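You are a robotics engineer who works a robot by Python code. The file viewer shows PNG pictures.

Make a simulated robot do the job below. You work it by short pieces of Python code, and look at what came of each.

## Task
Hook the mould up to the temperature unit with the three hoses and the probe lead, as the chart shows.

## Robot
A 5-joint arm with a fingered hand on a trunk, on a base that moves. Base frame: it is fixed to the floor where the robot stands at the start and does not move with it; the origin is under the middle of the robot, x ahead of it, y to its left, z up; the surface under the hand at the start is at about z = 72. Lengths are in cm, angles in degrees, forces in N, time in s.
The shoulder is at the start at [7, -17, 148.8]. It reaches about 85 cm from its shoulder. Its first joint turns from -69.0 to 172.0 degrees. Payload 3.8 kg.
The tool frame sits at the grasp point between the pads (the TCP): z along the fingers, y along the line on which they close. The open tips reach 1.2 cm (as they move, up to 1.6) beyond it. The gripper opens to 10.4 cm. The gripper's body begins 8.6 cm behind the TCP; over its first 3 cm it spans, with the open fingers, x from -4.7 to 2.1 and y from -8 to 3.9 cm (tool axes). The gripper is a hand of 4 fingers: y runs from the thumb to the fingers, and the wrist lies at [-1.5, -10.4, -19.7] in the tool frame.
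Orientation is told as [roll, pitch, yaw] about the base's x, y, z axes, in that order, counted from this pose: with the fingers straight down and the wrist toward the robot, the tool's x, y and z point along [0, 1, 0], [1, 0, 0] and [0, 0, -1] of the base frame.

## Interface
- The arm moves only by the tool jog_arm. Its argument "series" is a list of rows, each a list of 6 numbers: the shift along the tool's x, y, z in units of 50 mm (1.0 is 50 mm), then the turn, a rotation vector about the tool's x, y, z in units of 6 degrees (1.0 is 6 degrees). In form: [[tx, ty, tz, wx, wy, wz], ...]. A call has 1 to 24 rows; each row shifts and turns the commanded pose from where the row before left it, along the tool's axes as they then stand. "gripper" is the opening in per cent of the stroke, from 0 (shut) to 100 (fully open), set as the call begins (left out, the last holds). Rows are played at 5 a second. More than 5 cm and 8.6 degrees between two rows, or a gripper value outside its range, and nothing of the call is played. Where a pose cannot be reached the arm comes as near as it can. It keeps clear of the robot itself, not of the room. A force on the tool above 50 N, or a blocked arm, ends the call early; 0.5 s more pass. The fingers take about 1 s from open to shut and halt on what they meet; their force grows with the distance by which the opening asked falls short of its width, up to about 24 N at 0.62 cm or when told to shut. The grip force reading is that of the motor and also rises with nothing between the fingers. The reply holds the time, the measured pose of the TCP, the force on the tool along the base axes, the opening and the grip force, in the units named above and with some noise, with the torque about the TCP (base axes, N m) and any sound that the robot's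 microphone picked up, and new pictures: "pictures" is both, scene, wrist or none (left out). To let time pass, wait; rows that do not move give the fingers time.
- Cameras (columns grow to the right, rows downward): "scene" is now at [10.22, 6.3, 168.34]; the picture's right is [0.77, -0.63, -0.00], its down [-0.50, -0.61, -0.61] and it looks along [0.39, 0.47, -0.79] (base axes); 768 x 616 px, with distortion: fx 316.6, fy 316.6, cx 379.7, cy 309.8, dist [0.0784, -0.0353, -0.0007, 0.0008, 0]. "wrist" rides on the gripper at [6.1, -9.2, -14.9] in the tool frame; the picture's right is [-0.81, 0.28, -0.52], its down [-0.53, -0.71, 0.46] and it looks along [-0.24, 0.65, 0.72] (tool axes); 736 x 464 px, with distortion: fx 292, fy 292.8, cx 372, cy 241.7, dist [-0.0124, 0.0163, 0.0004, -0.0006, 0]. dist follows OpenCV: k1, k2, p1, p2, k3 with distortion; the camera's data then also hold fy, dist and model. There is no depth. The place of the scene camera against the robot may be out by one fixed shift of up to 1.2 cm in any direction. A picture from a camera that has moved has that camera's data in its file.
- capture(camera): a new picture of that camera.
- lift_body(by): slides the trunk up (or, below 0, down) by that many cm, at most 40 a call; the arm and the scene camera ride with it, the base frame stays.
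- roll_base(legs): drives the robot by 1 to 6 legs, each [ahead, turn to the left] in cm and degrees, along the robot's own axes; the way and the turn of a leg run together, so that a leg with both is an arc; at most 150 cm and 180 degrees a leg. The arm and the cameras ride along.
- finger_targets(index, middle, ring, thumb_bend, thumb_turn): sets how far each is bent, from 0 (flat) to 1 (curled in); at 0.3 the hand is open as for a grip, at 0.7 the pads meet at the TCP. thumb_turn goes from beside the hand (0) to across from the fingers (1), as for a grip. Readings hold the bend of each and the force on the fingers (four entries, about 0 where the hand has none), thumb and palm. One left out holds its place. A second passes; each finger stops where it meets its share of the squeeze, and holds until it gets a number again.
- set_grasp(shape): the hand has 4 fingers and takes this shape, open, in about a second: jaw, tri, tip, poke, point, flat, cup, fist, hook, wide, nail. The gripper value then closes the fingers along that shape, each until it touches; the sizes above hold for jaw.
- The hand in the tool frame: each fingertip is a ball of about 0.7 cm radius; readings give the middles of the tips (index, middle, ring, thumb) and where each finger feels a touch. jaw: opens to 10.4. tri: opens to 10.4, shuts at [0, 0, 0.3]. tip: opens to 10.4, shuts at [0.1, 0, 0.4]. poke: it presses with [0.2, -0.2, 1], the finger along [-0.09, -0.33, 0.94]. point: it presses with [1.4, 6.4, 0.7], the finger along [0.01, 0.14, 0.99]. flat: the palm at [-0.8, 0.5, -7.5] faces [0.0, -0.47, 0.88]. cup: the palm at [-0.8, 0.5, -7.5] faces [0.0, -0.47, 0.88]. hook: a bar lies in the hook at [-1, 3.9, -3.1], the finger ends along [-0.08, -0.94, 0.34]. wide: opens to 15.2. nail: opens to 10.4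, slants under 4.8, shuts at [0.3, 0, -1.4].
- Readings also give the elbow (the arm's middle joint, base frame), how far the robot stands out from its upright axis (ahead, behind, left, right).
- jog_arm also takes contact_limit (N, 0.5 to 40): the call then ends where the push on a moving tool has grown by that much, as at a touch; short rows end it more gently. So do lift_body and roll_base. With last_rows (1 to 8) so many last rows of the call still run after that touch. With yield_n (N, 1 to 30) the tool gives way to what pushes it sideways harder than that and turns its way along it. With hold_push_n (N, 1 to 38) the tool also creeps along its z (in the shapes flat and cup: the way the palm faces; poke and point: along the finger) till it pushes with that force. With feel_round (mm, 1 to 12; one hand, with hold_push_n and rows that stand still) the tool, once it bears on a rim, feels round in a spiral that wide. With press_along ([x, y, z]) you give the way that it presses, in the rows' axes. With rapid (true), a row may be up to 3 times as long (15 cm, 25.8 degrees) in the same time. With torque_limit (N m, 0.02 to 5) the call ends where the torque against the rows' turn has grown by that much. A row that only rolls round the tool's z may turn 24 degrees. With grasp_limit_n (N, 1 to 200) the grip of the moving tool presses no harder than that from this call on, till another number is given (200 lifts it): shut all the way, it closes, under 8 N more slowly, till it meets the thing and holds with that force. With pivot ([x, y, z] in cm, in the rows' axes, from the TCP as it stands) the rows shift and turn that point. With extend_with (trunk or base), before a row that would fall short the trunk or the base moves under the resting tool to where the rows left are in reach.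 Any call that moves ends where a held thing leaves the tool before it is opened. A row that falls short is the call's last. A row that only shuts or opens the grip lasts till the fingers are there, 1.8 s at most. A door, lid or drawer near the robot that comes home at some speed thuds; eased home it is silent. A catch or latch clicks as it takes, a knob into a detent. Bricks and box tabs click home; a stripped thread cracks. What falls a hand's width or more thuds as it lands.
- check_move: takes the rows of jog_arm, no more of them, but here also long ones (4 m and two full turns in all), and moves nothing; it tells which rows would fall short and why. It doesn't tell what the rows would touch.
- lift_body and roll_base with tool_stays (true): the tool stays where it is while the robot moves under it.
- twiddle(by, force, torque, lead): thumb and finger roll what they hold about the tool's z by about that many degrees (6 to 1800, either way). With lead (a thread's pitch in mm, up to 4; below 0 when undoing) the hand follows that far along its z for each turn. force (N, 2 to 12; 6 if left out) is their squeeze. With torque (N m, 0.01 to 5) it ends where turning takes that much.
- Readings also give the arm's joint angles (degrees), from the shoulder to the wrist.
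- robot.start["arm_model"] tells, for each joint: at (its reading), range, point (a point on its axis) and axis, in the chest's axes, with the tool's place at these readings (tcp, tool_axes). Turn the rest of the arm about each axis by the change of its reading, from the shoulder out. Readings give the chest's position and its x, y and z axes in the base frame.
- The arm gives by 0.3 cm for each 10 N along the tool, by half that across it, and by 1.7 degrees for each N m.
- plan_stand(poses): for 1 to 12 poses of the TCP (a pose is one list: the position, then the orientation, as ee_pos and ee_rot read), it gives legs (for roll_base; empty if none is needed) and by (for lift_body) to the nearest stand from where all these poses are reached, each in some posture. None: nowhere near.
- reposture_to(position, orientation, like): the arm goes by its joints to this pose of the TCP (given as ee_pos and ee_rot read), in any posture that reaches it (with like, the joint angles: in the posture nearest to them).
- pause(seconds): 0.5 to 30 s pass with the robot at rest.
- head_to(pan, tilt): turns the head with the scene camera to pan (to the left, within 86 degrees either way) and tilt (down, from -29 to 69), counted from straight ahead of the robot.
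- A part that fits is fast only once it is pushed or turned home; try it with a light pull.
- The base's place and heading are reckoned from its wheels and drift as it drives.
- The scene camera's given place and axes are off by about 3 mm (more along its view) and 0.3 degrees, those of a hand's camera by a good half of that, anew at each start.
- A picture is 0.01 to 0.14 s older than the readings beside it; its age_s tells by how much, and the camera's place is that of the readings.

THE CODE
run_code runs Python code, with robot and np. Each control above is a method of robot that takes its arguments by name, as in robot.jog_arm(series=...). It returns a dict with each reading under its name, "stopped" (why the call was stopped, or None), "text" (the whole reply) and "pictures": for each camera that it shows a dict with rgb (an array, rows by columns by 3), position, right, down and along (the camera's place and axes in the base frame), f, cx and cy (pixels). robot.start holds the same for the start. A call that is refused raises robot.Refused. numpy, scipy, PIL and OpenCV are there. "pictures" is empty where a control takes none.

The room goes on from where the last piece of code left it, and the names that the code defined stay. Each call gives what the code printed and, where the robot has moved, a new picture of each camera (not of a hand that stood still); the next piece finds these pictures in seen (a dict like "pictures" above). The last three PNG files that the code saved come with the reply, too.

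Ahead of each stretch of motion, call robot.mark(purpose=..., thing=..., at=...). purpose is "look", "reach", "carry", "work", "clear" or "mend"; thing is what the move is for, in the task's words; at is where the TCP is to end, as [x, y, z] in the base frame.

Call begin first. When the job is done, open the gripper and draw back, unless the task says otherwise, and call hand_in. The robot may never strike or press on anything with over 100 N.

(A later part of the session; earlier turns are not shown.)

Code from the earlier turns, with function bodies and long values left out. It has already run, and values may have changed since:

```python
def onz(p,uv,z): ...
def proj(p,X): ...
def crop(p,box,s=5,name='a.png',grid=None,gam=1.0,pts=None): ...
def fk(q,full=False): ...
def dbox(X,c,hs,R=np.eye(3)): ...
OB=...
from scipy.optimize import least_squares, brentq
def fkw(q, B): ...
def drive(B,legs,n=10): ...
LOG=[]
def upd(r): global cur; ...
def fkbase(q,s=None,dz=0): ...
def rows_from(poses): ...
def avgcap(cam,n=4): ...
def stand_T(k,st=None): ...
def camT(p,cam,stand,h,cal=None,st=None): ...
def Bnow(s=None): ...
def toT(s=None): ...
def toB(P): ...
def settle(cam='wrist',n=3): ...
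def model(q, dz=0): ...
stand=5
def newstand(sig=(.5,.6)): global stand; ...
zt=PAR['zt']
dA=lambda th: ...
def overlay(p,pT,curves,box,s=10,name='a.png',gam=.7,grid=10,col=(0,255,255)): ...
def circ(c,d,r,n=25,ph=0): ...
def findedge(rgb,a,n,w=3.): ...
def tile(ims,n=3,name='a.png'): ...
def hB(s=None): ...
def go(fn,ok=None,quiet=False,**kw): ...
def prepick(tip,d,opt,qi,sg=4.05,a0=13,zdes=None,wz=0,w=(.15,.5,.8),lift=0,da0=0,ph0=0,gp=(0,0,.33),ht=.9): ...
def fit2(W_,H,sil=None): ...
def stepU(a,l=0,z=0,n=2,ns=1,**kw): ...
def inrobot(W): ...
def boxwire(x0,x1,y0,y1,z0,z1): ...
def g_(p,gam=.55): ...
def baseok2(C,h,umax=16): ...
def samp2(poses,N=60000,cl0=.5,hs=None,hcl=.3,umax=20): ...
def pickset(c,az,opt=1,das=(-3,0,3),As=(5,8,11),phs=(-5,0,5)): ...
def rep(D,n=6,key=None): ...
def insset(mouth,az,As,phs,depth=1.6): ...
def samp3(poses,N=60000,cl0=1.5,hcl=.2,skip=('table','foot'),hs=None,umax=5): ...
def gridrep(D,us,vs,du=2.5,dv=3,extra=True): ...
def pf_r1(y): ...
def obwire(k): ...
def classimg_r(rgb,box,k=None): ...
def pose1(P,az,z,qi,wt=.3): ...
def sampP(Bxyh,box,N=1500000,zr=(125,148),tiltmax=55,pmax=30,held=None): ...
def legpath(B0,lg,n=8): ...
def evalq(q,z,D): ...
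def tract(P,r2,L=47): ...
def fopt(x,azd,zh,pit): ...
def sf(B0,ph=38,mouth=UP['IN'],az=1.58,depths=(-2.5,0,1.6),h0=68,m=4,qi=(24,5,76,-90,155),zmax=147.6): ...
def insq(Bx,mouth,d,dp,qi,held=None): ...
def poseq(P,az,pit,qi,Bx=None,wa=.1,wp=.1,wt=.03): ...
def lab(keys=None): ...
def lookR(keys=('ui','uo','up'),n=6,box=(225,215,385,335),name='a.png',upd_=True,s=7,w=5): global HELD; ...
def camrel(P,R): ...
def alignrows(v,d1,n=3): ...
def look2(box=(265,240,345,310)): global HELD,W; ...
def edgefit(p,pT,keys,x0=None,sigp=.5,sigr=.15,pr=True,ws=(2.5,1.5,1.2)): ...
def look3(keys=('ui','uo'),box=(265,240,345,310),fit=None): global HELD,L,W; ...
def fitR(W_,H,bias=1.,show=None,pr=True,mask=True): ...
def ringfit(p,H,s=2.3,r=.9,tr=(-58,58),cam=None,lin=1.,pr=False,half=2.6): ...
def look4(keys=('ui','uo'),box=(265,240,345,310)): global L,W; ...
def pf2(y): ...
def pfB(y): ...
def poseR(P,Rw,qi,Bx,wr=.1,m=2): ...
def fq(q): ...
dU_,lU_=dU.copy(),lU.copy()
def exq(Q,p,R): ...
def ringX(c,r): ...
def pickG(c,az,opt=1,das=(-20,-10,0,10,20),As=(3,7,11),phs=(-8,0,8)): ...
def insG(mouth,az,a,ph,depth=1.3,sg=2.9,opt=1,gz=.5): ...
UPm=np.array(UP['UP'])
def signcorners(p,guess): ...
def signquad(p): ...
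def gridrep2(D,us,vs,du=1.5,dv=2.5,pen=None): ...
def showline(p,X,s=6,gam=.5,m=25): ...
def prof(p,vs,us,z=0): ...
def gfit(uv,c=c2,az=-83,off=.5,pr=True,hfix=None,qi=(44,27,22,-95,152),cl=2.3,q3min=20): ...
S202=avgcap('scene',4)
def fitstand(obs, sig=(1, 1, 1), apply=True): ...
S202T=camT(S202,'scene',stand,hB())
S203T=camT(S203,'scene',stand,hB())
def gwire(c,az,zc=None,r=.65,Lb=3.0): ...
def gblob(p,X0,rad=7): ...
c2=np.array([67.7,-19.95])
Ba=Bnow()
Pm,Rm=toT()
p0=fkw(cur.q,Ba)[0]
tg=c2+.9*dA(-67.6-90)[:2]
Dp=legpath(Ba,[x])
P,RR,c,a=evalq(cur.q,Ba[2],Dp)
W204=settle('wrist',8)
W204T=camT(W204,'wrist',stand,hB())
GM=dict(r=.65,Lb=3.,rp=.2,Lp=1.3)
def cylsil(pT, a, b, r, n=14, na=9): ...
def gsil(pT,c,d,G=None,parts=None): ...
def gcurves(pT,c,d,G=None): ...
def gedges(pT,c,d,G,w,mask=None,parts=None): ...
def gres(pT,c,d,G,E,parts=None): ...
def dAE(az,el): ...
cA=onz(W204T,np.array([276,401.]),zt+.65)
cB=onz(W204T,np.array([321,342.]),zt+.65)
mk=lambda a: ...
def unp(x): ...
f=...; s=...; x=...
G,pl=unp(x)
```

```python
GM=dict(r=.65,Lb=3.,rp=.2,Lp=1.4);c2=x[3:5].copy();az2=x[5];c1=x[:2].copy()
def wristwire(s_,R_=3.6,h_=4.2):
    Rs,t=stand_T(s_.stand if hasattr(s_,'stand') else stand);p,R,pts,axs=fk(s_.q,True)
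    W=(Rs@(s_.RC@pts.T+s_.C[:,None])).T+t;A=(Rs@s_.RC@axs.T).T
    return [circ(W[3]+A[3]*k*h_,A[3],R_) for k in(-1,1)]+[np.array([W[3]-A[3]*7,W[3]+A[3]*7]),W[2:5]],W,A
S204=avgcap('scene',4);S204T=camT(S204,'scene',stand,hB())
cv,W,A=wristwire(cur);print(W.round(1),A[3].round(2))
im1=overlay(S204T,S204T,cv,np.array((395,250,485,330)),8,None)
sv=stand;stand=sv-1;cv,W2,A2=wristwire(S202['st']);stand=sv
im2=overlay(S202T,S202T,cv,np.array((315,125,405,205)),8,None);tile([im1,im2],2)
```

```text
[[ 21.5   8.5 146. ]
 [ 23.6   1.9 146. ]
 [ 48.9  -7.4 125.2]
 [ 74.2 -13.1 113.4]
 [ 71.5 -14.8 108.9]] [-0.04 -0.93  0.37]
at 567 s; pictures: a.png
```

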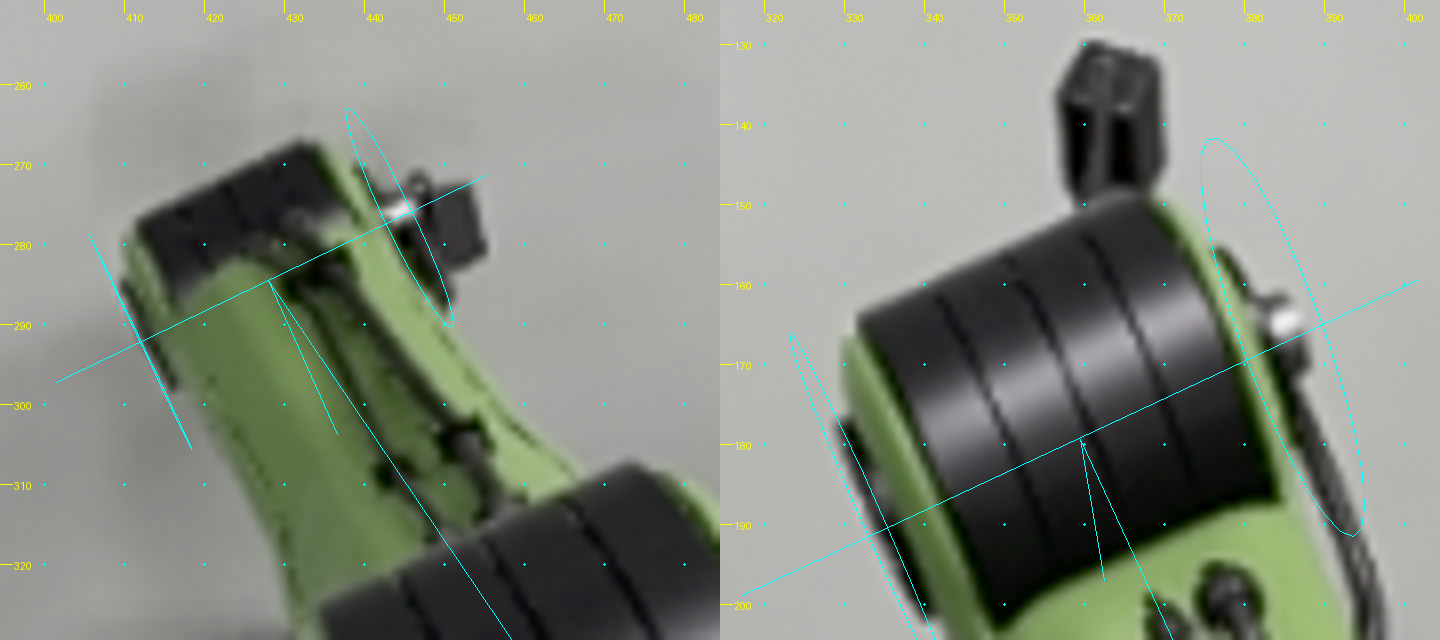

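```python
OB['wall']=(np.array([91.3,30,100.]),np.array([10,200,200.]),np.eye(3))
d2=dA(az2)
def gprep(c,az,off=0,back=.15,a0=5,ph0=0,da0=0,w=(.15,.8,1.2),qi=None,zdes=None,wz=0):
    cc=np.r_[c[:2],0]+off*dA(az+da0-90)
    q,drop,x=prepick(cc,dA(az),1,cur.q if qi is None else qi,sg=back,a0=a0,w=w,da0=da0,ph0=ph0,gp=(0,0,.39),ht=.78,zdes=zdes,wz=wz)
    B=Bnow();P,R=model(q,-drop);W=fkw(q,B)[2]-[0,0,drop]
    print('   TCP',P.round(2),'wrist u %.1f'%(W[3][0]+3.4),'cam u %.1f'%((P+R@[6.7,-10.2,-16.4])[0]+1.45),'upper arm-chart %.1f'%(dbox(W[1]+np.outer(np.linspace(0,1,30),W[2]-W[1]),*OB['chart']).min()-7))
    return q,drop,x
for off in(.3,.6,.9):
    for a0,ph0 in((5,0),(6,1)): print(off,a0,ph0,end=': ');gprep(c2,az2,off,a0=a0,ph0=ph0,da0=15)
```

```text
0.3 5 0: q [  42.7   29.9   26.6 -104.5  151.2] trunk 135.48 (drop 10.53) da 15.0 a 5.0 phi 0.0 arm cl 0.5 err 0.000
   TCP [ 67.22 -19.94  86.28] wrist u 79.2 cam u 80.1 upper arm-chart 2.5
0.3 6 1: q [  42.1   29.4   25.7 -101.9  152.3] trunk 136.60 (drop 9.41) da 15.0 a 6.0 phi 1.0 arm cl 1.0 err 0.000
   TCP [ 67.21 -19.94  86.28] wrist u 78.7 cam u 79.7 upper arm-chart 3.1
0.6 5 0: q [  42.6   29.8   25.3 -103.2  151.3] trunk 136.10 (drop 9.91) da 15.0 a 5.0 phi -0.0 arm cl 0.8 err 0.000
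   TCP [ 66.94 -20.05  86.28] wrist u 78.9 cam u 79.8 upper arm-chart 3.0
0.6 6 1: q [  42.    29.3   24.5 -100.6  152.4] trunk 137.17 (drop 8.84) da 15.0 a 6.0 phi 1.0 arm cl 1.3 err 0.000
   TCP [ 66.93 -20.04  86.28] wrist u 78.4 cam u 79.4 upper arm-chart 3.5
0.9 5 0: q [  42.6   29.7   24.1 -101.9  151.4] trunk 136.68 (drop 9.33) da 15.0 a 5.0 phi 0.0 arm cl 1.1 err 0.000
   TCP [ 66.66 -20.15  86.28] wrist u 78.6 cam u 79.5 upper arm-chart 3.4
0.9 6 1: q [ 42.   29.3  23.4 -99.4 152.5] trunk 137.72 (drop 8.29) da 15.0 a 6.0 phi 1.0 arm cl 1.6 err 0.000
   TCP [ 66.65 -20.15  86.28] wrist u 78.1 cam u 79.1 upper arm-chart 3.9
at 567 s; pictures: none, as the robot has not moved
```

```python
q,drop,x=gprep(c2,az2,.6,a0=5.3,ph0=.3,da0=15)
rows=rows_from([fkbase(cur.q+(q-cur.q)*s_) for s_ in(0,.5,1)]);print(np.round(rows,2))
r=go('jog_arm',series=rows,contact_limit=4,quiet=True);print(cur.q,toT()[0])
r=go('lift_body',by=-round(drop-3.0,2),quiet=True)
W205=settle('wrist',6);W205T=camT(W205,'wrist',stand,hB());print(cur.q,Bnow(),toT()[0],r['force'])
def gtab(pT,c,az,mask=None,ws=(3,2,1.2,1.),parts=('bs1','bs2','bea','beb')):
    x=np.r_[c[:2],az]
    for w in ws:
        E=gedges(pT,np.r_[x[:2],zt+.65],dA(x[2]),GM,w,mask,parts)
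        s=least_squares(lambda x:gres(pT,np.r_[x[:2],zt+.65],dA(x[2]),GM,E,parts)/.4,x,loss='cauchy');x=s.x
    print('plug',x.round(2),'med %.2f'%(np.median(abs(s.fun))*.4));return x
xa=gtab(W205T,c2,az2);xb=gtab(W205T,c1,az2)
overlay(W205T,W205T,gcurves(W205T,np.r_[xa[:2],zt+.65],dA(xa[2]))+gcurves(W205T,np.r_[xb[:2],zt+.65],dA(xb[2])),np.array((215,240,405,440)),5,'a.png');
```

```text
q [  42.5   29.6   25.1 -102.4  151.6] trunk 136.43 (drop 9.58) da 15.0 a 5.3 phi 0.3 arm cl 1.0 err 0.000
   TCP [ 66.93 -20.05  86.28] wrist u 78.7 cam u 79.7 upper arm-chart 3.2
[[ 0.02 -0.04 -0.21 -0.15 -0.13  0.1 ]
 [ 0.01 -0.04 -0.21 -0.14 -0.13  0.1 ]]
[  42.2   29.6   25.5 -102.5  151.5] [ 66.75 -20.15  95.69]
[  42.3   29.7   25.4 -102.5  151.5] [ 11.67  15.97 139.47  17.47] [ 66.91 -20.17  89.27] [0.1, -0.6, 0.4]
plug [ 67.47 -20.09 -82.43] med 0.15
plug [ 72.65 -19.55 -83.47] med 0.20
at 570 s; pictures: scene, wrist, a.png
```

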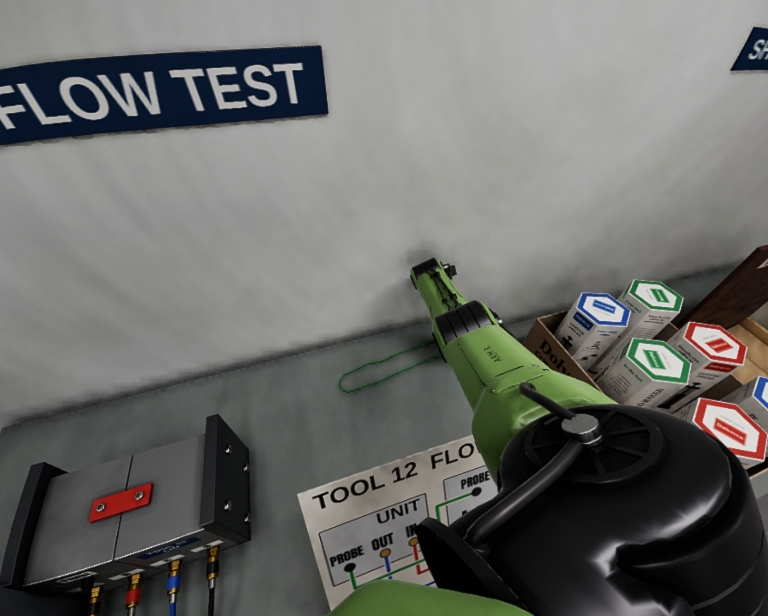

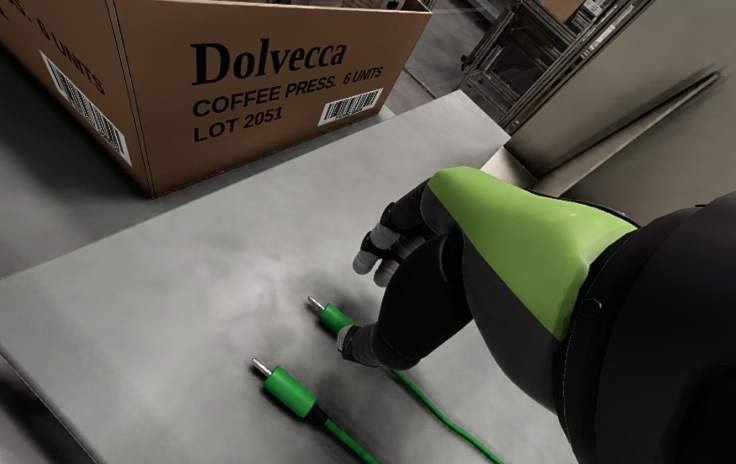

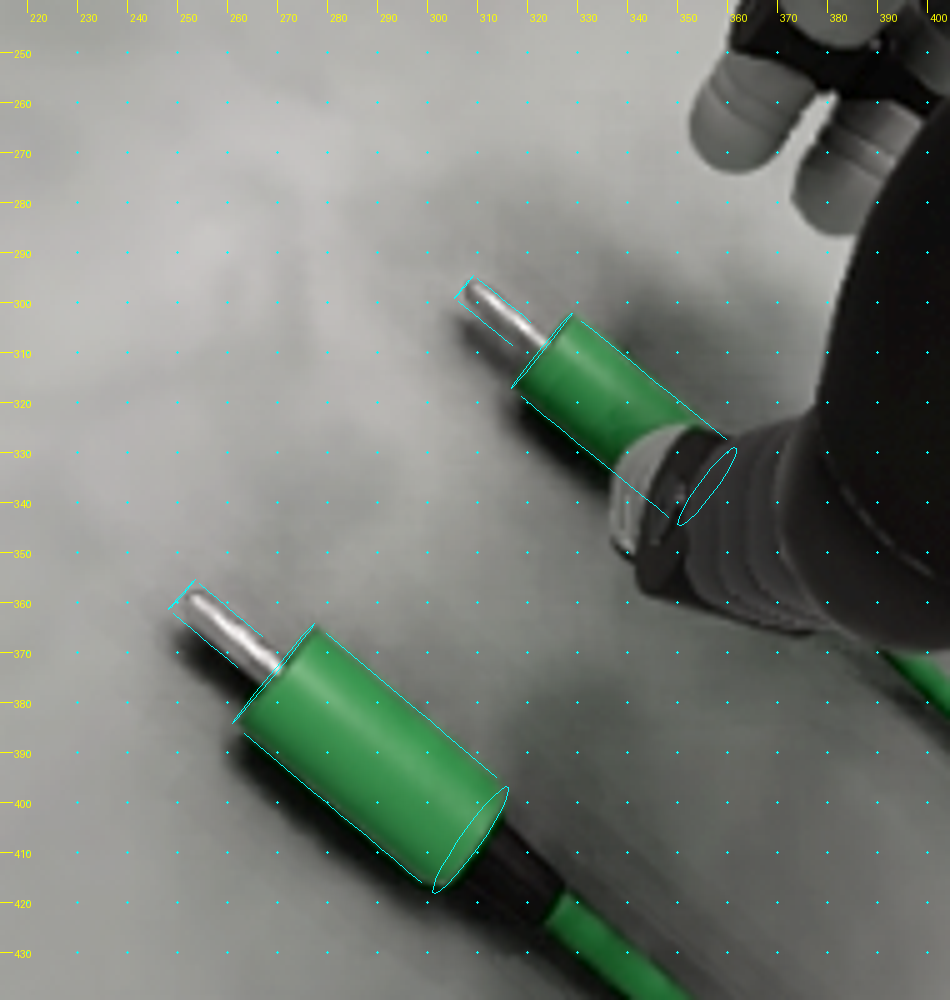

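```python
r=go('lift_body',by=-3.3,contact_limit=2.5,ok='contact')
```

```text
[lift_body] stopped the force on the tool changed by as much as was asked; the commanded pose is now the measured one; time_s 572.4; ee_pos [68.62, -7.51, 86.3]; ee_rot [5.4, 0.2, -148.0]; force [-0.2, 0.9, 0.9]; torque [-0.01, -0.02, 0.04]
finger_gap 3.63; gripper_force 0.1; finger forces [0.0, 0.3, 0.1, 0.0, 0.0, 0.0]
fingertips [[0.91, 2.38, 0.33], [-0.87, 2.5, 0.44], [-2.49, -0.67, -5.5], [-0.04, -2.59, 0.36]]
joint angles [42.1, 29.6, 0.0, 25.5, 0.0, -102.6, 151.5]; chest position [7.61, 17.18, 136.84]; 
  >> stopped: the force on the tool changed by as much as was asked; the commanded pose is now the measured one
Traceback (most recent call last):
  File "code485", line 1, in <module>
    r=go('lift_body',by=-3.3,contact_limit=2.5,ok='contact')
  File "code223", line 5, in go
    if r['stopped'] and not(ok is not None and ok in r['stopped']): raise Halt(r['stopped'])
                                                                    ^^^^^^^^^^^^^^^^^^^^^^^^
Halt: the force on the tool changed by as much as was asked; the commanded pose is now the measured one
at 572 s; pictures: scene, wrist
```

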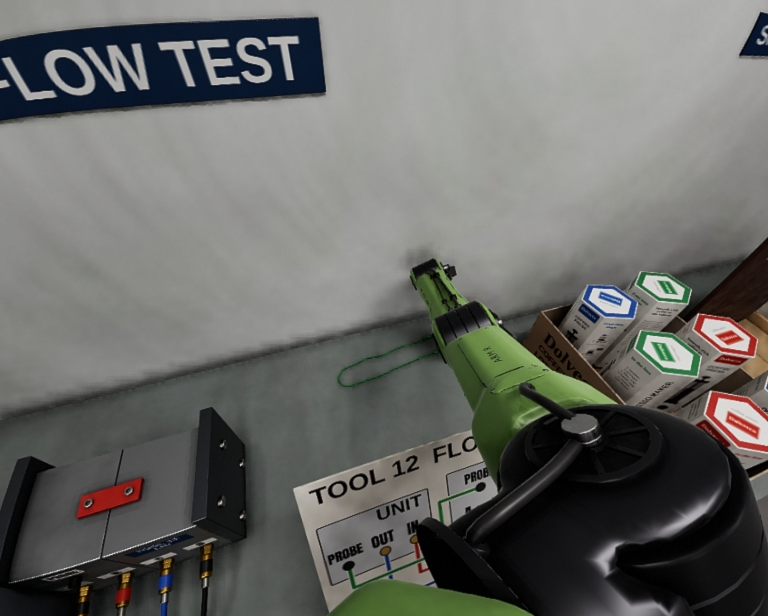

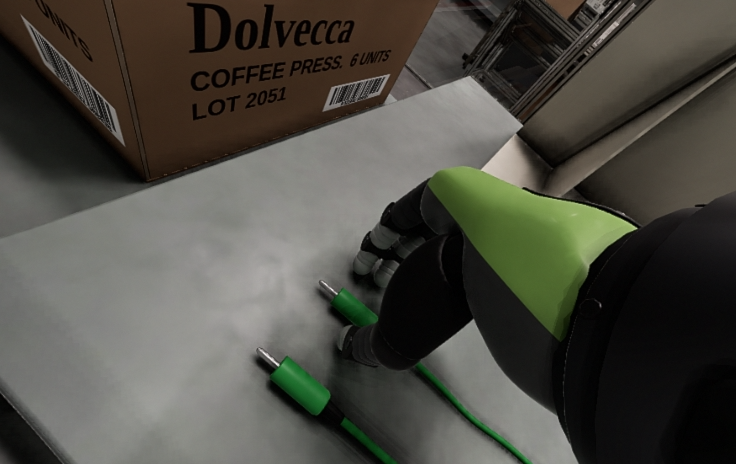

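```python
W206=settle('wrist',6);W206T=camT(W206,'wrist',stand,hB())
xb6=gtab(W206T,xb[:2],xb[2]);P6,R6=toT();print(P6,R6.T@(np.r_[xa[:2],zt+.65]-P6))
r=go('jog_arm',series=[[0]*6]*10,gripper=0,grasp_limit_n=6)
W207=settle('wrist',8);W207T=camT(W207,'wrist',stand,hB())
crop(W207T,(305,245,415,355),9,'a.png',grid=10,gam=.7);
```

```text
plug [ 72.61 -19.45 -83.45] med 0.22
[ 66.78 -20.03  86.35] [ 0.25 -0.63  0.62]
[jog_arm] stopped None; time_s 575.7; ee_pos [68.61, -7.5, 86.31]; ee_rot [5.4, 0.3, -148.0]; force [-0.6, -0.2, 0.9]; torque [-0.02, -0.02, -0.01]
finger_gap 0.76; gripper_force 6.5; finger forces [3.1, 2.9, 0.0, 0.0, 5.8, 0.0]
fingertips [[0.84, 1.11, 0.42], [-0.78, 0.91, 0.41], [-2.51, -0.47, -6.52], [0.0, -1.19, 0.26]]
joint angles [42.1, 29.6, 0.0, 25.4, 0.0, -102.5, 151.5]; chest position [7.58, 17.19, 136.84]; 
  >> mean force: [-0.19, -0.14, 0.74]
  >> touch: [[0.95, 0.57, 0.55], [-0.75, 0.36, 0.48], -, [-0.1, -0.83, 0.47]]
  >> joints allow a turn about the tool's z of: [0.0, 0.0]
at 576 s; pictures: scene, wrist, a.png
```

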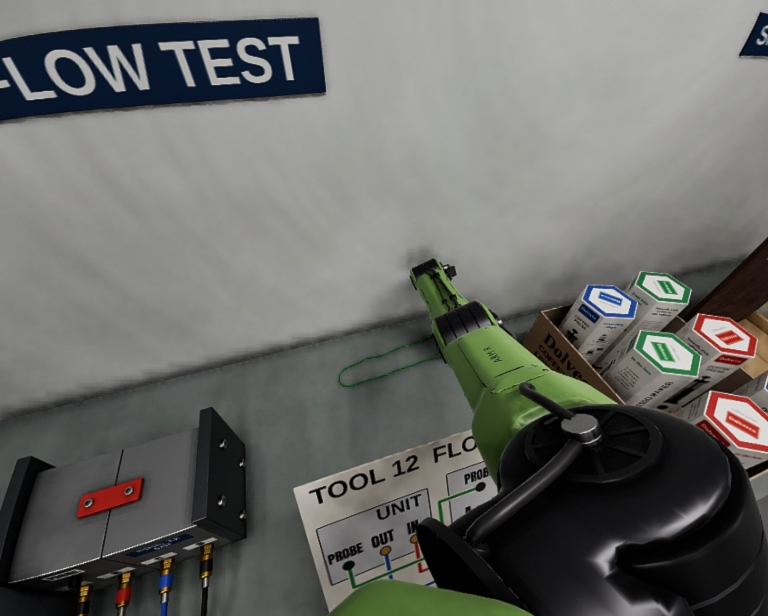

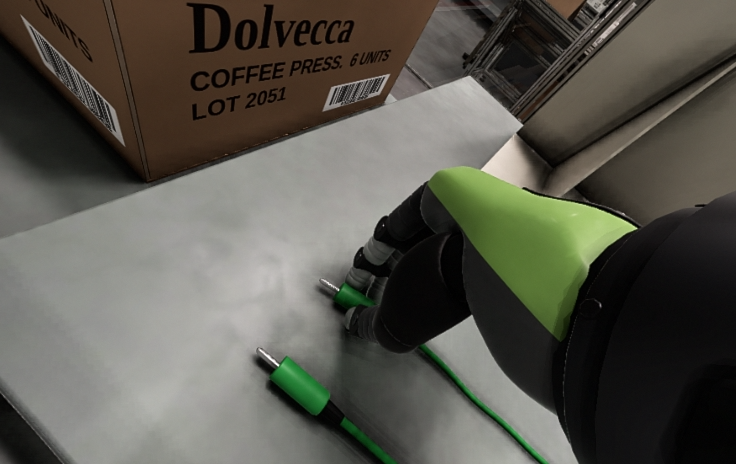

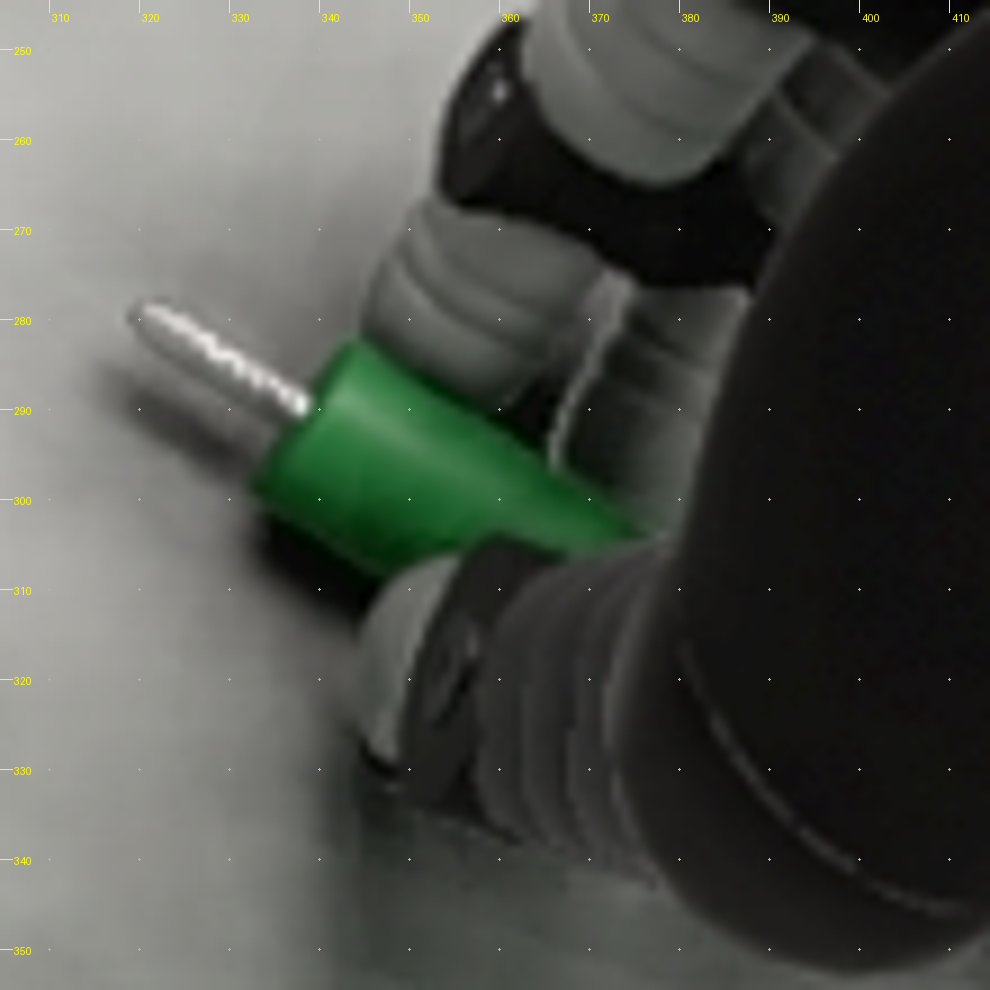

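```python
for i,s_ in enumerate(LOG):
    r=s_.r
    if 'touch' in r and (272<i<300 or 326<i<336 or 205<i<245 or 153<i<185): print(i,'%.1f'%r['time_s'],r['gripper_force'],r['touch'],'tips z',[t[2] for t in r['fingertips']][:2],r['fingertips'][3][2],'Fz',r['force'][2])
```

```text
159 246.7 0.0 [[1.26, 2.55, 1.22], None, None, None] tips z [0.4, 0.43] 0.25 Fz 0.4
160 248.0 0.7 [[1.2, 1.03, 0.94], None, None, [-0.14, -1.09, 0.39]] tips z [0.41, 0.32] 0.29 Fz 2.2
161 249.2 5.6 [[0.95, 0.61, 0.54], [-0.82, 0.64, 0.51], None, [-0.1, -0.97, 0.36]] tips z [0.36, 0.38] 0.3 Fz 1.8
162 250.2 5.5 [[0.79, 0.6, 0.41], [-0.8, 0.67, 0.55], None, [-0.09, -0.99, 0.43]] tips z [0.36, 0.38] 0.3 Fz -0.6
163 251.1 9.8 [[0.79, 0.63, 0.41], [-0.69, 0.61, 0.48], None, [-0.16, -1.02, 0.36]] tips z [0.36, 0.44] 0.28 Fz 0.7
164 255.6 9.7 [[0.82, 0.63, 0.42], [-0.79, 0.61, 0.52], None, [-0.17, -1.0, 0.37]] tips z [0.41, 0.3] 0.28 Fz -0.4
165 258.8 9.7 [[0.79, 0.49, 0.42], [-0.81, 0.53, 0.48], None, [-0.16, -0.94, 0.4]] tips z [0.4, 0.45] 0.27 Fz -0.9
166 260.0 9.6 [[0.78, 0.53, 0.33], [-0.9, 0.54, 0.5], None, [-0.12, -0.96, 0.47]] tips z [0.38, 0.45] 0.31 Fz 0.3
167 261.6 12.2 [[0.81, 0.61, 0.53], [-0.75, 0.65, 0.62], None, [-0.05, -1.02, 0.35]] tips z [0.38, 0.3] 0.31 Fz -1.0
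168 262.4 14.2 [[0.74, 0.68, 0.46], [-0.69, 0.62, 0.77], None, [-0.05, -0.85, 0.45]] tips z [0.38, 0.46] 0.25 Fz 1.3
169 262.9 14.1 [[0.64, 0.7, 0.49], [-0.61, 0.58, 0.74], None, [-0.07, -0.91, 0.42]] tips z [0.38, 0.3] 0.25 Fz 0.5
170 263.7 9.7 [[0.73, 0.56, 0.52], [-0.73, 0.6, 0.75], None, [-0.12, -0.87, 0.44]] tips z [0.38, 0.3] 0.28 Fz -0.4
171 264.2 9.8 [[0.54, 0.61, 0.53], [-0.7, 0.55, 0.72], None, [-0.1, -0.97, 0.41]] tips z [0.39, 0.3] 0.28 Fz -1.2
172 265.1 4.4 [[0.55, 0.59, 0.57], [-0.73, 0.5, 0.6], None, [-0.02, -1.04, 0.52]] tips z [0.41, 0.27] 0.34 Fz -0.6
173 267.5 3.3 [None, [-0.71, 0.66, 1.01], None, [0.26, -0.78, 0.76]] tips z [0.34, 0.22] 0.2 Fz 4.5
206 318.1 13.4 [[0.86, 0.93, 0.4], [-0.78, 0.48, 0.4], None, [-0.15, -1.01, 0.26]] tips z [0.35, 0.41] 0.29 Fz -0.6
207 318.6 13.8 [[0.88, 0.91, 0.47], [-0.69, 0.38, 0.38], None, [-0.08, -1.0, 0.34]] tips z [0.35, 0.41] 0.29 Fz 0.0
212 327.2 0.1 [None, None, None, [0.3, -2.57, 1.12]] tips z [0.37, 0.45] 0.34 Fz 0.6
216 337.9 0.1 [[0.46, 2.25, 1.16], [-1.31, 1.81, 1.03], None, None] tips z [0.48, 0.27] 0.29 Fz 1.1
232 380.1 0.1 [None, [-1.28, 2.06, 1.21], None, None] tips z [0.44, 0.47] 0.33 Fz 2.8
233 382.9 7.8 [[0.9, 0.66, 0.38], [-0.89, 0.53, 0.3], None, [-0.05, -1.08, 0.38]] tips z [0.45, 0.28] 0.3 Fz 1.3
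234 383.9 7.7 [[0.93, 0.65, 0.42], [-0.89, 0.42, 0.27], None, [0.01, -1.06, 0.44]] tips z [0.45, 0.28] 0.3 Fz 0.6
235 386.4 7.9 [[0.87, 0.56, 0.33], [-0.88, 0.48, 0.32], None, [0.0, -0.96, 0.42]] tips z [0.33, 0.35] 0.3 Fz -1.0
236 389.1 8.3 [[0.79, 0.67, 0.48], [-0.79, 0.44, 0.38], None, [0.08, -0.93, 0.44]] tips z [0.42, 0.35] 0.24 Fz -0.4
237 390.9 8.3 [[0.77, 0.69, 0.44], [-0.85, 0.42, 0.42], None, [0.04, -0.99, 0.52]] tips z [0.49, 0.35] 0.32 Fz -0.4
238 392.4 8.0 [[0.83, 0.73, 0.51], [-0.69, 0.55, 0.41], None, [0.14, -0.97, 0.53]] tips z [0.49, 0.34] 0.3 Fz 0.2
239 393.4 12.0 [[0.91, 0.69, 0.53], [-0.89, 0.54, 0.34], None, [0.14, -0.95, 0.37]] tips z [0.49, 0.28] 0.25 Fz 0.1
240 394.1 14.0 [[0.82, 0.56, 0.5], [-0.77, 0.57, 0.39], None, [-0.05, -1.01, 0.38]] tips z [0.49, 0.42] 0.24 Fz -0.5
241 394.6 14.2 [[0.96, 0.57, 0.42], [-0.82, 0.45, 0.38], None, [-0.02, -0.98, 0.37]] tips z [0.49, 0.42] 0.24 Fz -0.5
242 395.1 13.6 [[0.9, 0.62, 0.52], [-0.74, 0.51, 0.43], None, [-0.05, -0.96, 0.44]] tips z [0.49, 0.42] 0.24 Fz 0.0
243 395.6 13.9 [[0.83, 0.71, 0.53], [-0.66, 0.46, 0.35], None, [0.07, -1.07, 0.35]] tips z [0.38, 0.42] 0.24 Fz -0.4
244 396.2 13.9 [[0.77, 0.66, 0.49], [-0.71, 0.52, 0.4], None, [0.09, -1.09, 0.41]] tips z [0.38, 0.28] 0.25 Fz -0.7
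274 438.1 0.0 [None, [-1.21, 2.02, 1.16], None, None] tips z [0.48, 0.39] 0.31 Fz 0.4
275 441.0 8.3 [[0.84, 0.68, 0.36], [-1.0, 0.37, 0.49], None, [0.08, -1.01, 0.39]] tips z [0.48, 0.37] 0.27 Fz 1.1
276 442.0 8.2 [[0.94, 0.71, 0.42], [-0.88, 0.4, 0.46], None, [0.01, -1.05, 0.29]] tips z [0.48, 0.37] 0.27 Fz -0.4
277 445.5 8.1 [[0.92, 0.66, 0.45], [-0.82, 0.41, 0.4], None, [0.01, -1.03, 0.32]] tips z [0.48, 0.37] 0.27 Fz -0.4
278 450.8 9.9 [[0.82, 0.72, 0.4], [-0.62, 0.35, 0.45], None, [0.1, -1.1, 0.31]] tips z [0.31, 0.46] 0.17 Fz 0.0
279 453.4 9.7 [[0.83, 0.73, 0.34], [-0.82, 0.35, 0.4], None, [0.02, -1.04, 0.33]] tips z [0.45, 0.46] 0.27 Fz -0.7
280 455.2 9.9 [[0.86, 0.73, 0.43], [-0.81, 0.4, 0.4], None, [0.05, -1.02, 0.44]] tips z [0.38, 0.46] 0.27 Fz -0.2
281 462.6 10.0 [[0.85, 0.72, 0.39], [-0.86, 0.37, 0.42], None, [0.0, -1.09, 0.42]] tips z [0.32, 0.36] 0.27 Fz -1.2
282 465.0 10.4 [[0.83, 0.69, 0.29], [-0.95, 0.34, 0.36], None, [0.03, -1.13, 0.38]] tips z [0.32, 0.36] 0.27 Fz -0.4
283 467.3 9.8 [[0.91, 0.71, 0.37], [-0.92, 0.31, 0.42], None, [0.0, -1.11, 0.44]] tips z [0.32, 0.36] 0.27 Fz -1.0
284 470.6 9.7 [[0.95, 0.62, 0.3], [-0.91, 0.38, 0.44], None, [-0.06, -1.12, 0.43]] tips z [0.26, 0.36] 0.27 Fz -0.9
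285 478.3 10.3 [[0.79, 0.72, 0.41], [-0.94, 0.4, 0.29], None, [0.0, -1.06, 0.36]] tips z [0.43, 0.36] 0.34 Fz -0.4
286 482.7 10.2 [[0.75, 0.71, 0.41], [-0.79, 0.45, 0.42], None, [-0.1, -0.98, 0.38]] tips z [0.26, 0.36] 0.18 Fz -0.3
287 484.1 12.2 [[0.84, 0.69, 0.48], [-0.89, 0.51, 0.32], None, [-0.05, -1.04, 0.38]] tips z [0.35, 0.36] 0.23 Fz -0.8
288 485.3 13.8 [[0.78, 0.71, 0.45], [-0.88, 0.48, 0.41], None, [-0.03, -1.05, 0.36]] tips z [0.36, 0.39] 0.32 Fz -1.2
289 486.1 14.0 [[0.76, 0.71, 0.42], [-0.69, 0.44, 0.42], None, [-0.02, -1.09, 0.41]] tips z [0.45, 0.39] 0.26 Fz -0.2
290 486.7 14.1 [[0.82, 0.69, 0.32], [-0.69, 0.51, 0.37], None, [-0.05, -1.02, 0.41]] tips z [0.45, 0.39] 0.26 Fz 0.6
291 487.2 14.0 [[0.86, 0.74, 0.41], [-0.65, 0.43, 0.38], None, [-0.03, -0.95, 0.4]] tips z [0.33, 0.39] 0.26 Fz 0.3
292 487.7 14.5 [[0.81, 0.75, 0.36], [-0.67, 0.51, 0.33], None, [-0.17, -1.08, 0.36]] tips z [0.33, 0.39] 0.26 Fz -0.4
293 488.2 13.5 [[0.85, 0.79, 0.43], [-0.78, 0.5, 0.38], None, [-0.09, -0.92, 0.33]] tips z [0.33, 0.39] 0.26 Fz -0.5
294 488.7 13.9 [[0.82, 0.75, 0.35], [-0.95, 0.37, 0.41], None, [-0.1, -1.04, 0.44]] tips z [0.39, 0.38] 0.26 Fz 0.0
295 490.2 13.3 [[0.84, 0.76, 0.53], [-0.99, 0.4, 0.4], None, [-0.09, -1.01, 0.39]] tips z [0.38, 0.39] 0.36 Fz 0.2
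296 490.8 14.0 [[0.82, 0.8, 0.54], [-0.96, 0.4, 0.34], None, [-0.13, -0.95, 0.46]] tips z [0.38, 0.39] 0.36 Fz -0.1
297 491.3 14.2 [[0.83, 0.68, 0.51], [-1.01, 0.42, 0.43], None, [-0.13, -1.04, 0.46]] tips z [0.38, 0.39] 0.36 Fz 0.7
298 492.1 14.0 [[0.78, 0.65, 0.48], [-0.97, 0.3, 0.4], None, [0.04, -0.92, 0.4]] tips z [0.38, 0.39] 0.36 Fz -1.6
299 493.4 14.1 [[0.73, 0.7, 0.4], [-0.87, 0.33, 0.35], None, [-0.05, -1.0, 0.41]] tips z [0.38, 0.39] 0.36 Fz 0.0
327 525.6 0.1 [None, [-1.31, 2.0, 1.24], None, None] tips z [0.4, 0.41] 0.34 Fz 0.9
328 528.5 7.8 [[0.83, 0.69, 0.5], [-0.9, 0.54, 0.51], None, [-0.06, -1.05, 0.45]] tips z [0.33, 0.41] 0.34 Fz 1.5
329 529.5 7.7 [[0.79, 0.71, 0.53], [-0.84, 0.33, 0.32], None, [-0.08, -1.0, 0.41]] tips z [0.33, 0.41] 0.34 Fz -1.2
330 533.8 8.1 [[0.88, 0.67, 0.47], [-0.97, 0.45, 0.27], None, [-0.06, -1.01, 0.36]] tips z [0.26, 0.34] 0.34 Fz -0.4
331 535.1 9.9 [[0.8, 0.77, 0.5], [-0.84, 0.4, 0.3], None, [-0.07, -0.95, 0.3]] tips z [0.26, 0.28] 0.34 Fz -0.6
332 535.9 9.7 [[0.84, 0.75, 0.48], [-0.86, 0.52, 0.37], None, [-0.12, -1.01, 0.37]] tips z [0.26, 0.41] 0.29 Fz -0.7
333 537.1 12.1 [[0.9, 0.69, 0.47], [-0.95, 0.48, 0.36], None, [-0.1, -1.02, 0.32]] tips z [0.4, 0.41] 0.31 Fz -1.3
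334 537.6 12.3 [[0.76, 0.66, 0.42], [-0.74, 0.46, 0.48], None, [-0.14, -0.95, 0.37]] tips z [0.48, 0.52] 0.31 Fz -1.2
335 539.0 14.0 [[0.89, 0.74, 0.54], [-0.74, 0.67, 0.53], None, [-0.21, -1.01, 0.4]] tips z [0.41, 0.58] 0.29 Fz 0.6
at 576 s; pictures: none, as the robot has not moved
```

```python
mk7=lambda a:(a[:,1]<304)
xa7=gtab(W207T,toT()[0][:2]+[.1,0],-76,mask=mk7,parts=('bs1','bs2','beb'));P7,R7=toT();print(R7.T@(np.r_[xa7[:2],zt+.65]-P7),R7.T@dA(xa7[2]))
robot.mark(purpose='reach',thing='green probe lead plug',at=(cur.P-[0,0,.2]).round(1).tolist())
r=go('jog_arm',series=[[0]*6]*7,gripper=0,grasp_limit_n=1,hold_push_n=8)
```

```text
plug [ 66.91 -20.11 -73.63] med 0.10
[ 0.09 -0.1   0.61] [0.99 0.08 0.09]
[jog_arm] stopped None; time_s 577.3; ee_pos [68.64, -7.52, 86.23]; ee_rot [5.3, 0.5, -147.8]; force [-0.7, 0.4, 8.8]; torque [-0.02, 0.08, -0.02]
finger_gap 0.88; gripper_force 1.1; finger forces [1.2, 7.0, 0.1, 0.0, 2.8, 0.1]
fingertips [[0.74, 1.13, 0.42], [-0.93, 0.97, 0.36], [-2.49, -0.7, -5.85], [0.03, -1.47, 0.36]]
joint angles [42.5, 29.7, 0.0, 24.5, 0.0, -101.7, 151.4]; chest position [7.52, 17.31, 136.78]; 
  >> mean force: [-0.31, -0.51, 6.18]
  >> touch: [[0.87, 0.49, 0.51], [-1.17, 0.59, 0.87], -, [-0.08, -0.95, 0.52]]
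  >> joints allow a turn about the tool's z of: [0.0, 0.0]
at 577 s; pictures: scene, wrist
```

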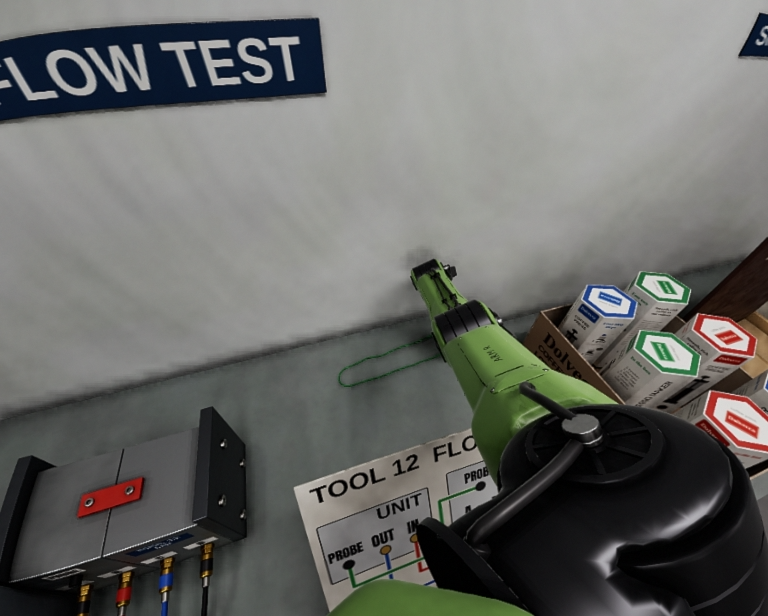

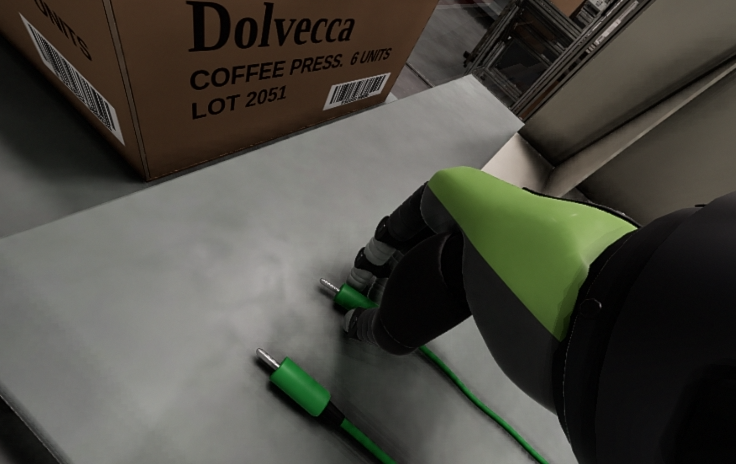

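```python
W208=settle('wrist',8);W208T=camT(W208,'wrist',stand,hB())
xa8=gtab(W208T,xa7[:2],xa7[2],mask=mk7,parts=('bs1','bs2','beb'));P8,R8=toT();print(P7.round(2),P8.round(2),R8.T@(np.r_[xa8[:2],zt+.65]-P8),R8.T@dA(xa8[2]))
gtab(W207T,xb[:2],xb[2]);gtab(W208T,xb[:2],xb[2])
tile([crop(W_,(305,255,395,345),7,None,grid=10,gam=.7) for W_ in(W207T,W208T)],2);
```

```text
plug [ 67.07 -20.11 -75.27] med 0.05
[ 66.77 -20.02  86.36] [ 66.82 -20.06  86.23] [ 0.08 -0.21  0.48] [0.99 0.11 0.09]
plug [ 72.61 -19.45 -83.49] med 0.24
plug [ 72.72 -19.5  -83.58] med 0.25
at 577 s; pictures: a.png
```

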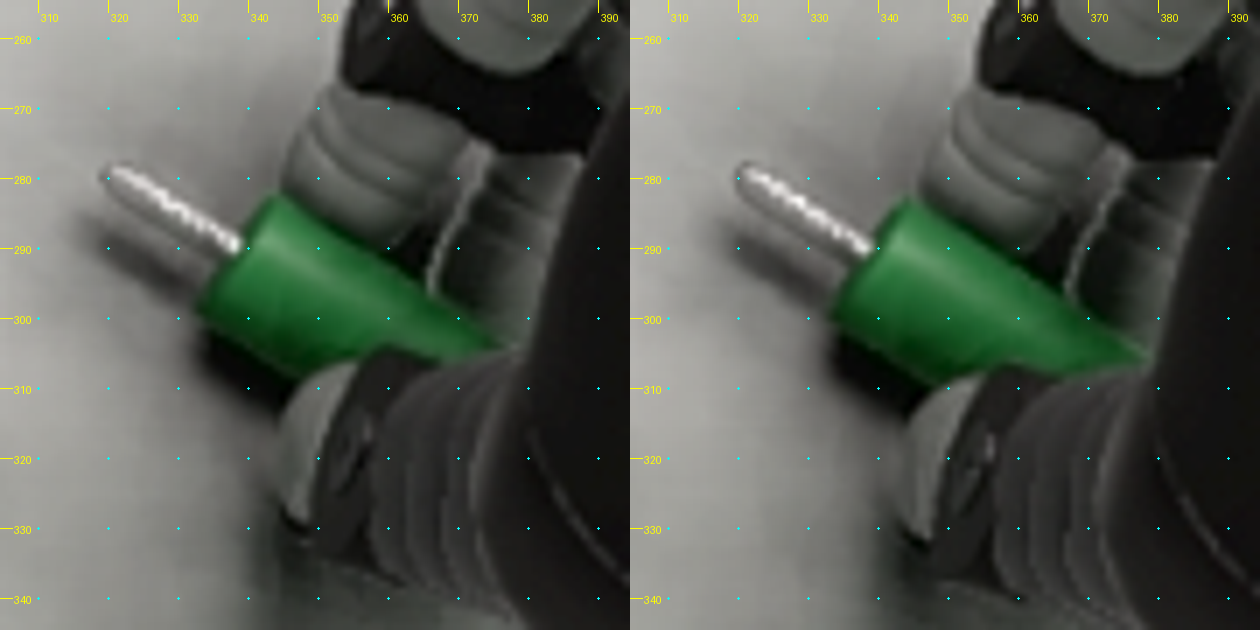

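```python
r=go('jog_arm',series=[[0]*6]*5,gripper=0,grasp_limit_n=7)
W209=settle('wrist',8);W209T=camT(W209,'wrist',stand,hB())
xa9=gtab(W209T,xa8[:2],xa8[2],mask=mk7,parts=('bs1','bs2','beb'));P9,R9=toT();gc=R9.T@(np.r_[xa9[:2],zt+.65]-P9);gd=R9.T@dA(xa9[2]);print(P9,gc,gd)
robot.mark(purpose='carry',thing='green probe lead plug to the unit PROBE socket',at=toB(UPm-dU_*2.8).round(1).tolist())
r=go('lift_body',by=2.5)
W210=settle('wrist',8);W210T=camT(W210,'wrist',stand,hB())
tile([crop(W_,(305,255,395,345),7,None,grid=10,gam=.7) for W_ in(W209T,W210T)],2);
```

```text
[jog_arm] stopped None; time_s 578.6; ee_pos [68.66, -7.5, 86.25]; ee_rot [5.3, 0.6, -147.8]; force [-0.8, 0.8, 6.7]; torque [0.04, 0.05, 0.02]
finger_gap 0.69; gripper_force 6.3; finger forces [3.8, 7.5, 0.0, 0.1, 8.0, 0.0]
fingertips [[0.88, 0.98, 0.49], [-0.93, 0.97, 0.36], [-2.48, -0.44, -6.46], [-0.05, -1.26, 0.33]]
joint angles [42.5, 29.7, 0.0, 24.4, 0.0, -101.7, 151.5]; chest position [7.52, 17.32, 136.78]; 
  >> mean force: [-0.85, 0.32, 7.96]
  >> touch: [[0.86, 0.46, 0.6], [-1.11, 0.46, 0.82], -, [-0.06, -0.79, 0.55]]
  >> joints allow a turn about the tool's z of: [0.0, 0.0]
plug [ 67.07 -20.12 -74.03] med 0.02
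[ 66.85 -20.05  86.24] [ 0.09 -0.18  0.49] [0.99 0.08 0.09]
[lift_body] stopped None; time_s 579.6; ee_pos [68.71, -7.54, 88.33]; ee_rot [5.3, 0.4, -147.9]; force [-0.7, -0.4, 0.0]; torque [-0.02, -0.01, 0.03]
finger_gap 0.62; gripper_force 6.7; finger forces [3.1, 3.2, 0.1, 0.0, 6.2, 0.1]
fingertips [[0.88, 0.98, 0.49], [-0.98, 0.97, 0.33], [-2.48, -0.44, -6.46], [-0.05, -1.26, 0.33]]
joint angles [42.1, 29.6, 0.0, 24.9, 0.0, -101.9, 151.6]; chest position [7.68, 17.24, 139.05]; 
  >> touch: [[0.89, 0.45, 0.6], [-0.78, 0.4, 0.46], -, [-0.1, -0.78, 0.49]]
at 580 s; pictures: scene, wrist, a.png
```

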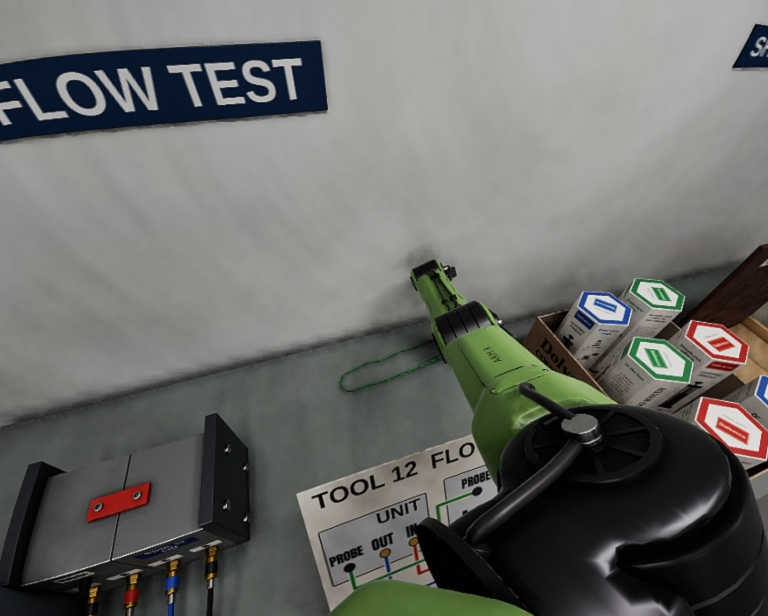

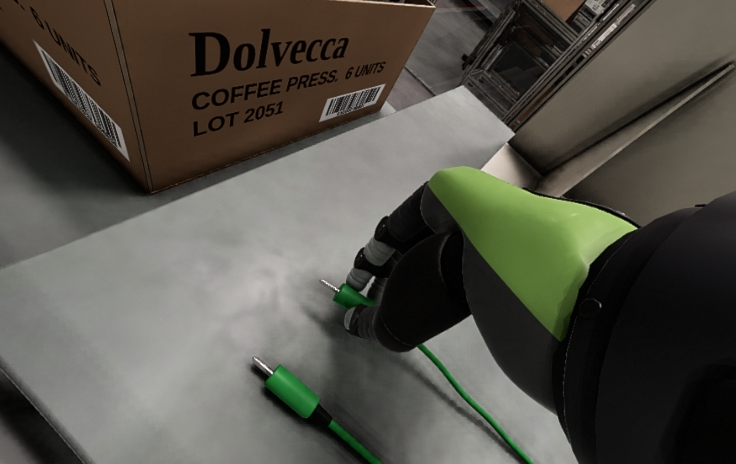

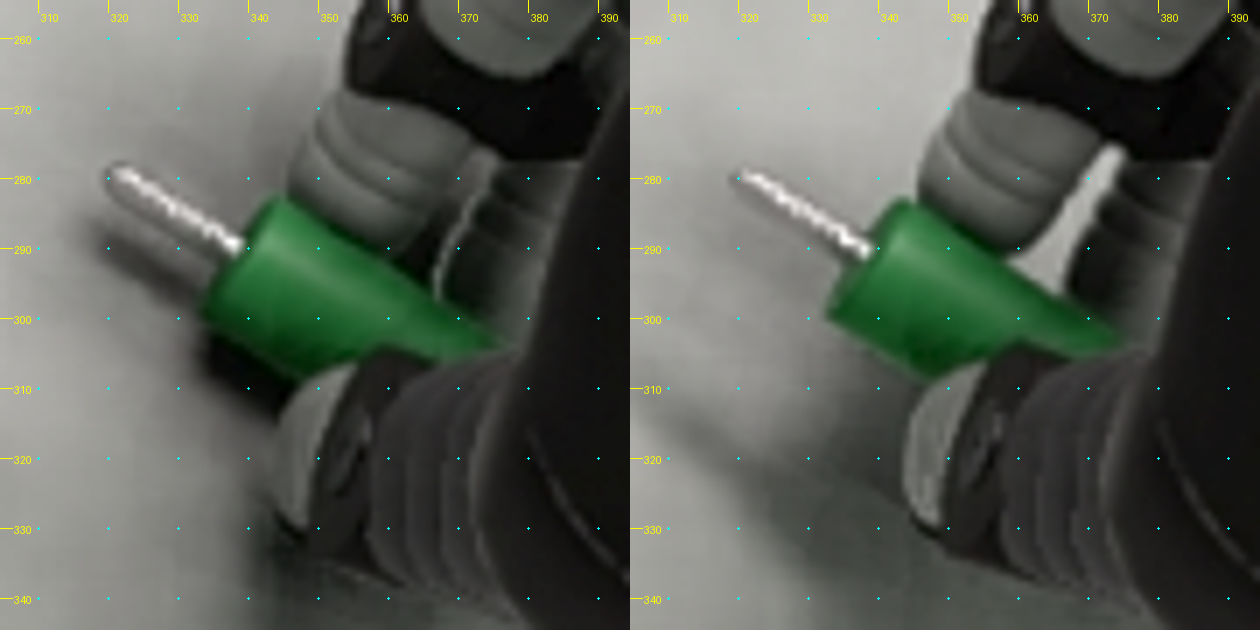

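```python
HELD=dict(tip=gc+2.9*gd,d=gd.copy(),opt=1);HELD0=dict(HELD);print(HELD)
# cord length from the scene view
rgb=S203T['rgb'].astype(float);g=rgb[...,1]-(rgb[...,0]+rgb[...,2])/2
pts=[(406,327.4),(395,331.5),(380,337),(365,343),(350,347),(338,352),(328,357),(322,364),(323,370),(330,372),(342,368),(356,363),(370,357),(385,350.5),(400,344.5),(414,339.5)]
X=np.array([onz(S203T,np.array(u_,float),zt+.2) for u_ in pts]);print(X[:,:2].round(0).tolist(),np.linalg.norm(np.diff(X,axis=0),axis=1).sum())
crop(S203T,(310,315,435,380),8,'a.png',pts=pts)
for q in([45,-10,115,-106,141],[40,-11,120,-104,145],[30,-11,130,-95,150],[50,-11,105,-106,145],[55,-11,110,-106,145],[35,-11,135,-106,150]):
    p,R,W,_=fkw(np.array(q,float),[0,0,147.5,0]);print(q,p.round(0),'rel %.0f r %.0f'%(np.degrees(np.arctan2(p[1],p[0])),np.hypot(*p[:2])),'plug dir',(R@gd).round(2),'z',R[:,2].round(2),'wrist',W[3].round(0),'elbow',W[2].round(0))
```

```text
{'tip': array([2.97, 0.06, 0.76]), 'd': array([0.99, 0.08, 0.09]), 'opt': 1}
[[73.0, -17.0], [72.0, -13.0], [72.0, -7.0], [71.0, -2.0], [71.0, 3.0], [70.0, 7.0], [69.0, 10.0], [68.0, 12.0], [65.0, 12.0], [64.0, 10.0], [64.0, 7.0], [65.0, 2.0], [66.0, -2.0], [66.0, -7.0], [67.0, -12.0], [68.0, -17.0]] 61.581110312462236
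[45, -10, 115, -106, 141] [ 65.  -8. 142.] rel -7 r 65 plug dir [ 0.56 -0.76  0.33] z [ 0.87  0.5  -0.04] wrist [ 45. -13. 151.] elbow [ 33. -11. 126.]
[40, -11, 120, -104, 145] [ 63.  -8. 141.] rel -7 r 64 plug dir [ 0.52 -0.81  0.27] z [0.89 0.46 0.02] wrist [ 43. -13. 149.] elbow [ 31. -10. 124.]
[30, -11, 130, -95, 150] [ 60. -10. 140.] rel -9 r 61 plug dir [ 0.4  -0.88  0.24] z [0.91 0.36 0.19] wrist [ 39. -13. 146.] elbow [ 26. -10. 120.]
[50, -11, 105, -106, 145] [ 68.  -6. 141.] rel -5 r 68 plug dir [ 0.58 -0.78  0.24] z [ 0.86  0.49 -0.1 ] wrist [ 49. -11. 153.] elbow [ 34. -10. 128.]
[55, -11, 110, -106, 145] [ 67.  -7. 150.] rel -6 r 67 plug dir [ 0.52 -0.79  0.33] z [0.87 0.48 0.06] wrist [ 46. -12. 157.] elbow [ 36. -10. 131.]
[35, -11, 135, -106, 150] [ 58. -10. 143.] rel -10 r 59 plug dir [ 0.42 -0.87  0.25] z [0.91 0.38 0.17] wrist [ 37. -14. 149.] elbow [ 29. -10. 122.]
at 580 s; pictures: a.png
```

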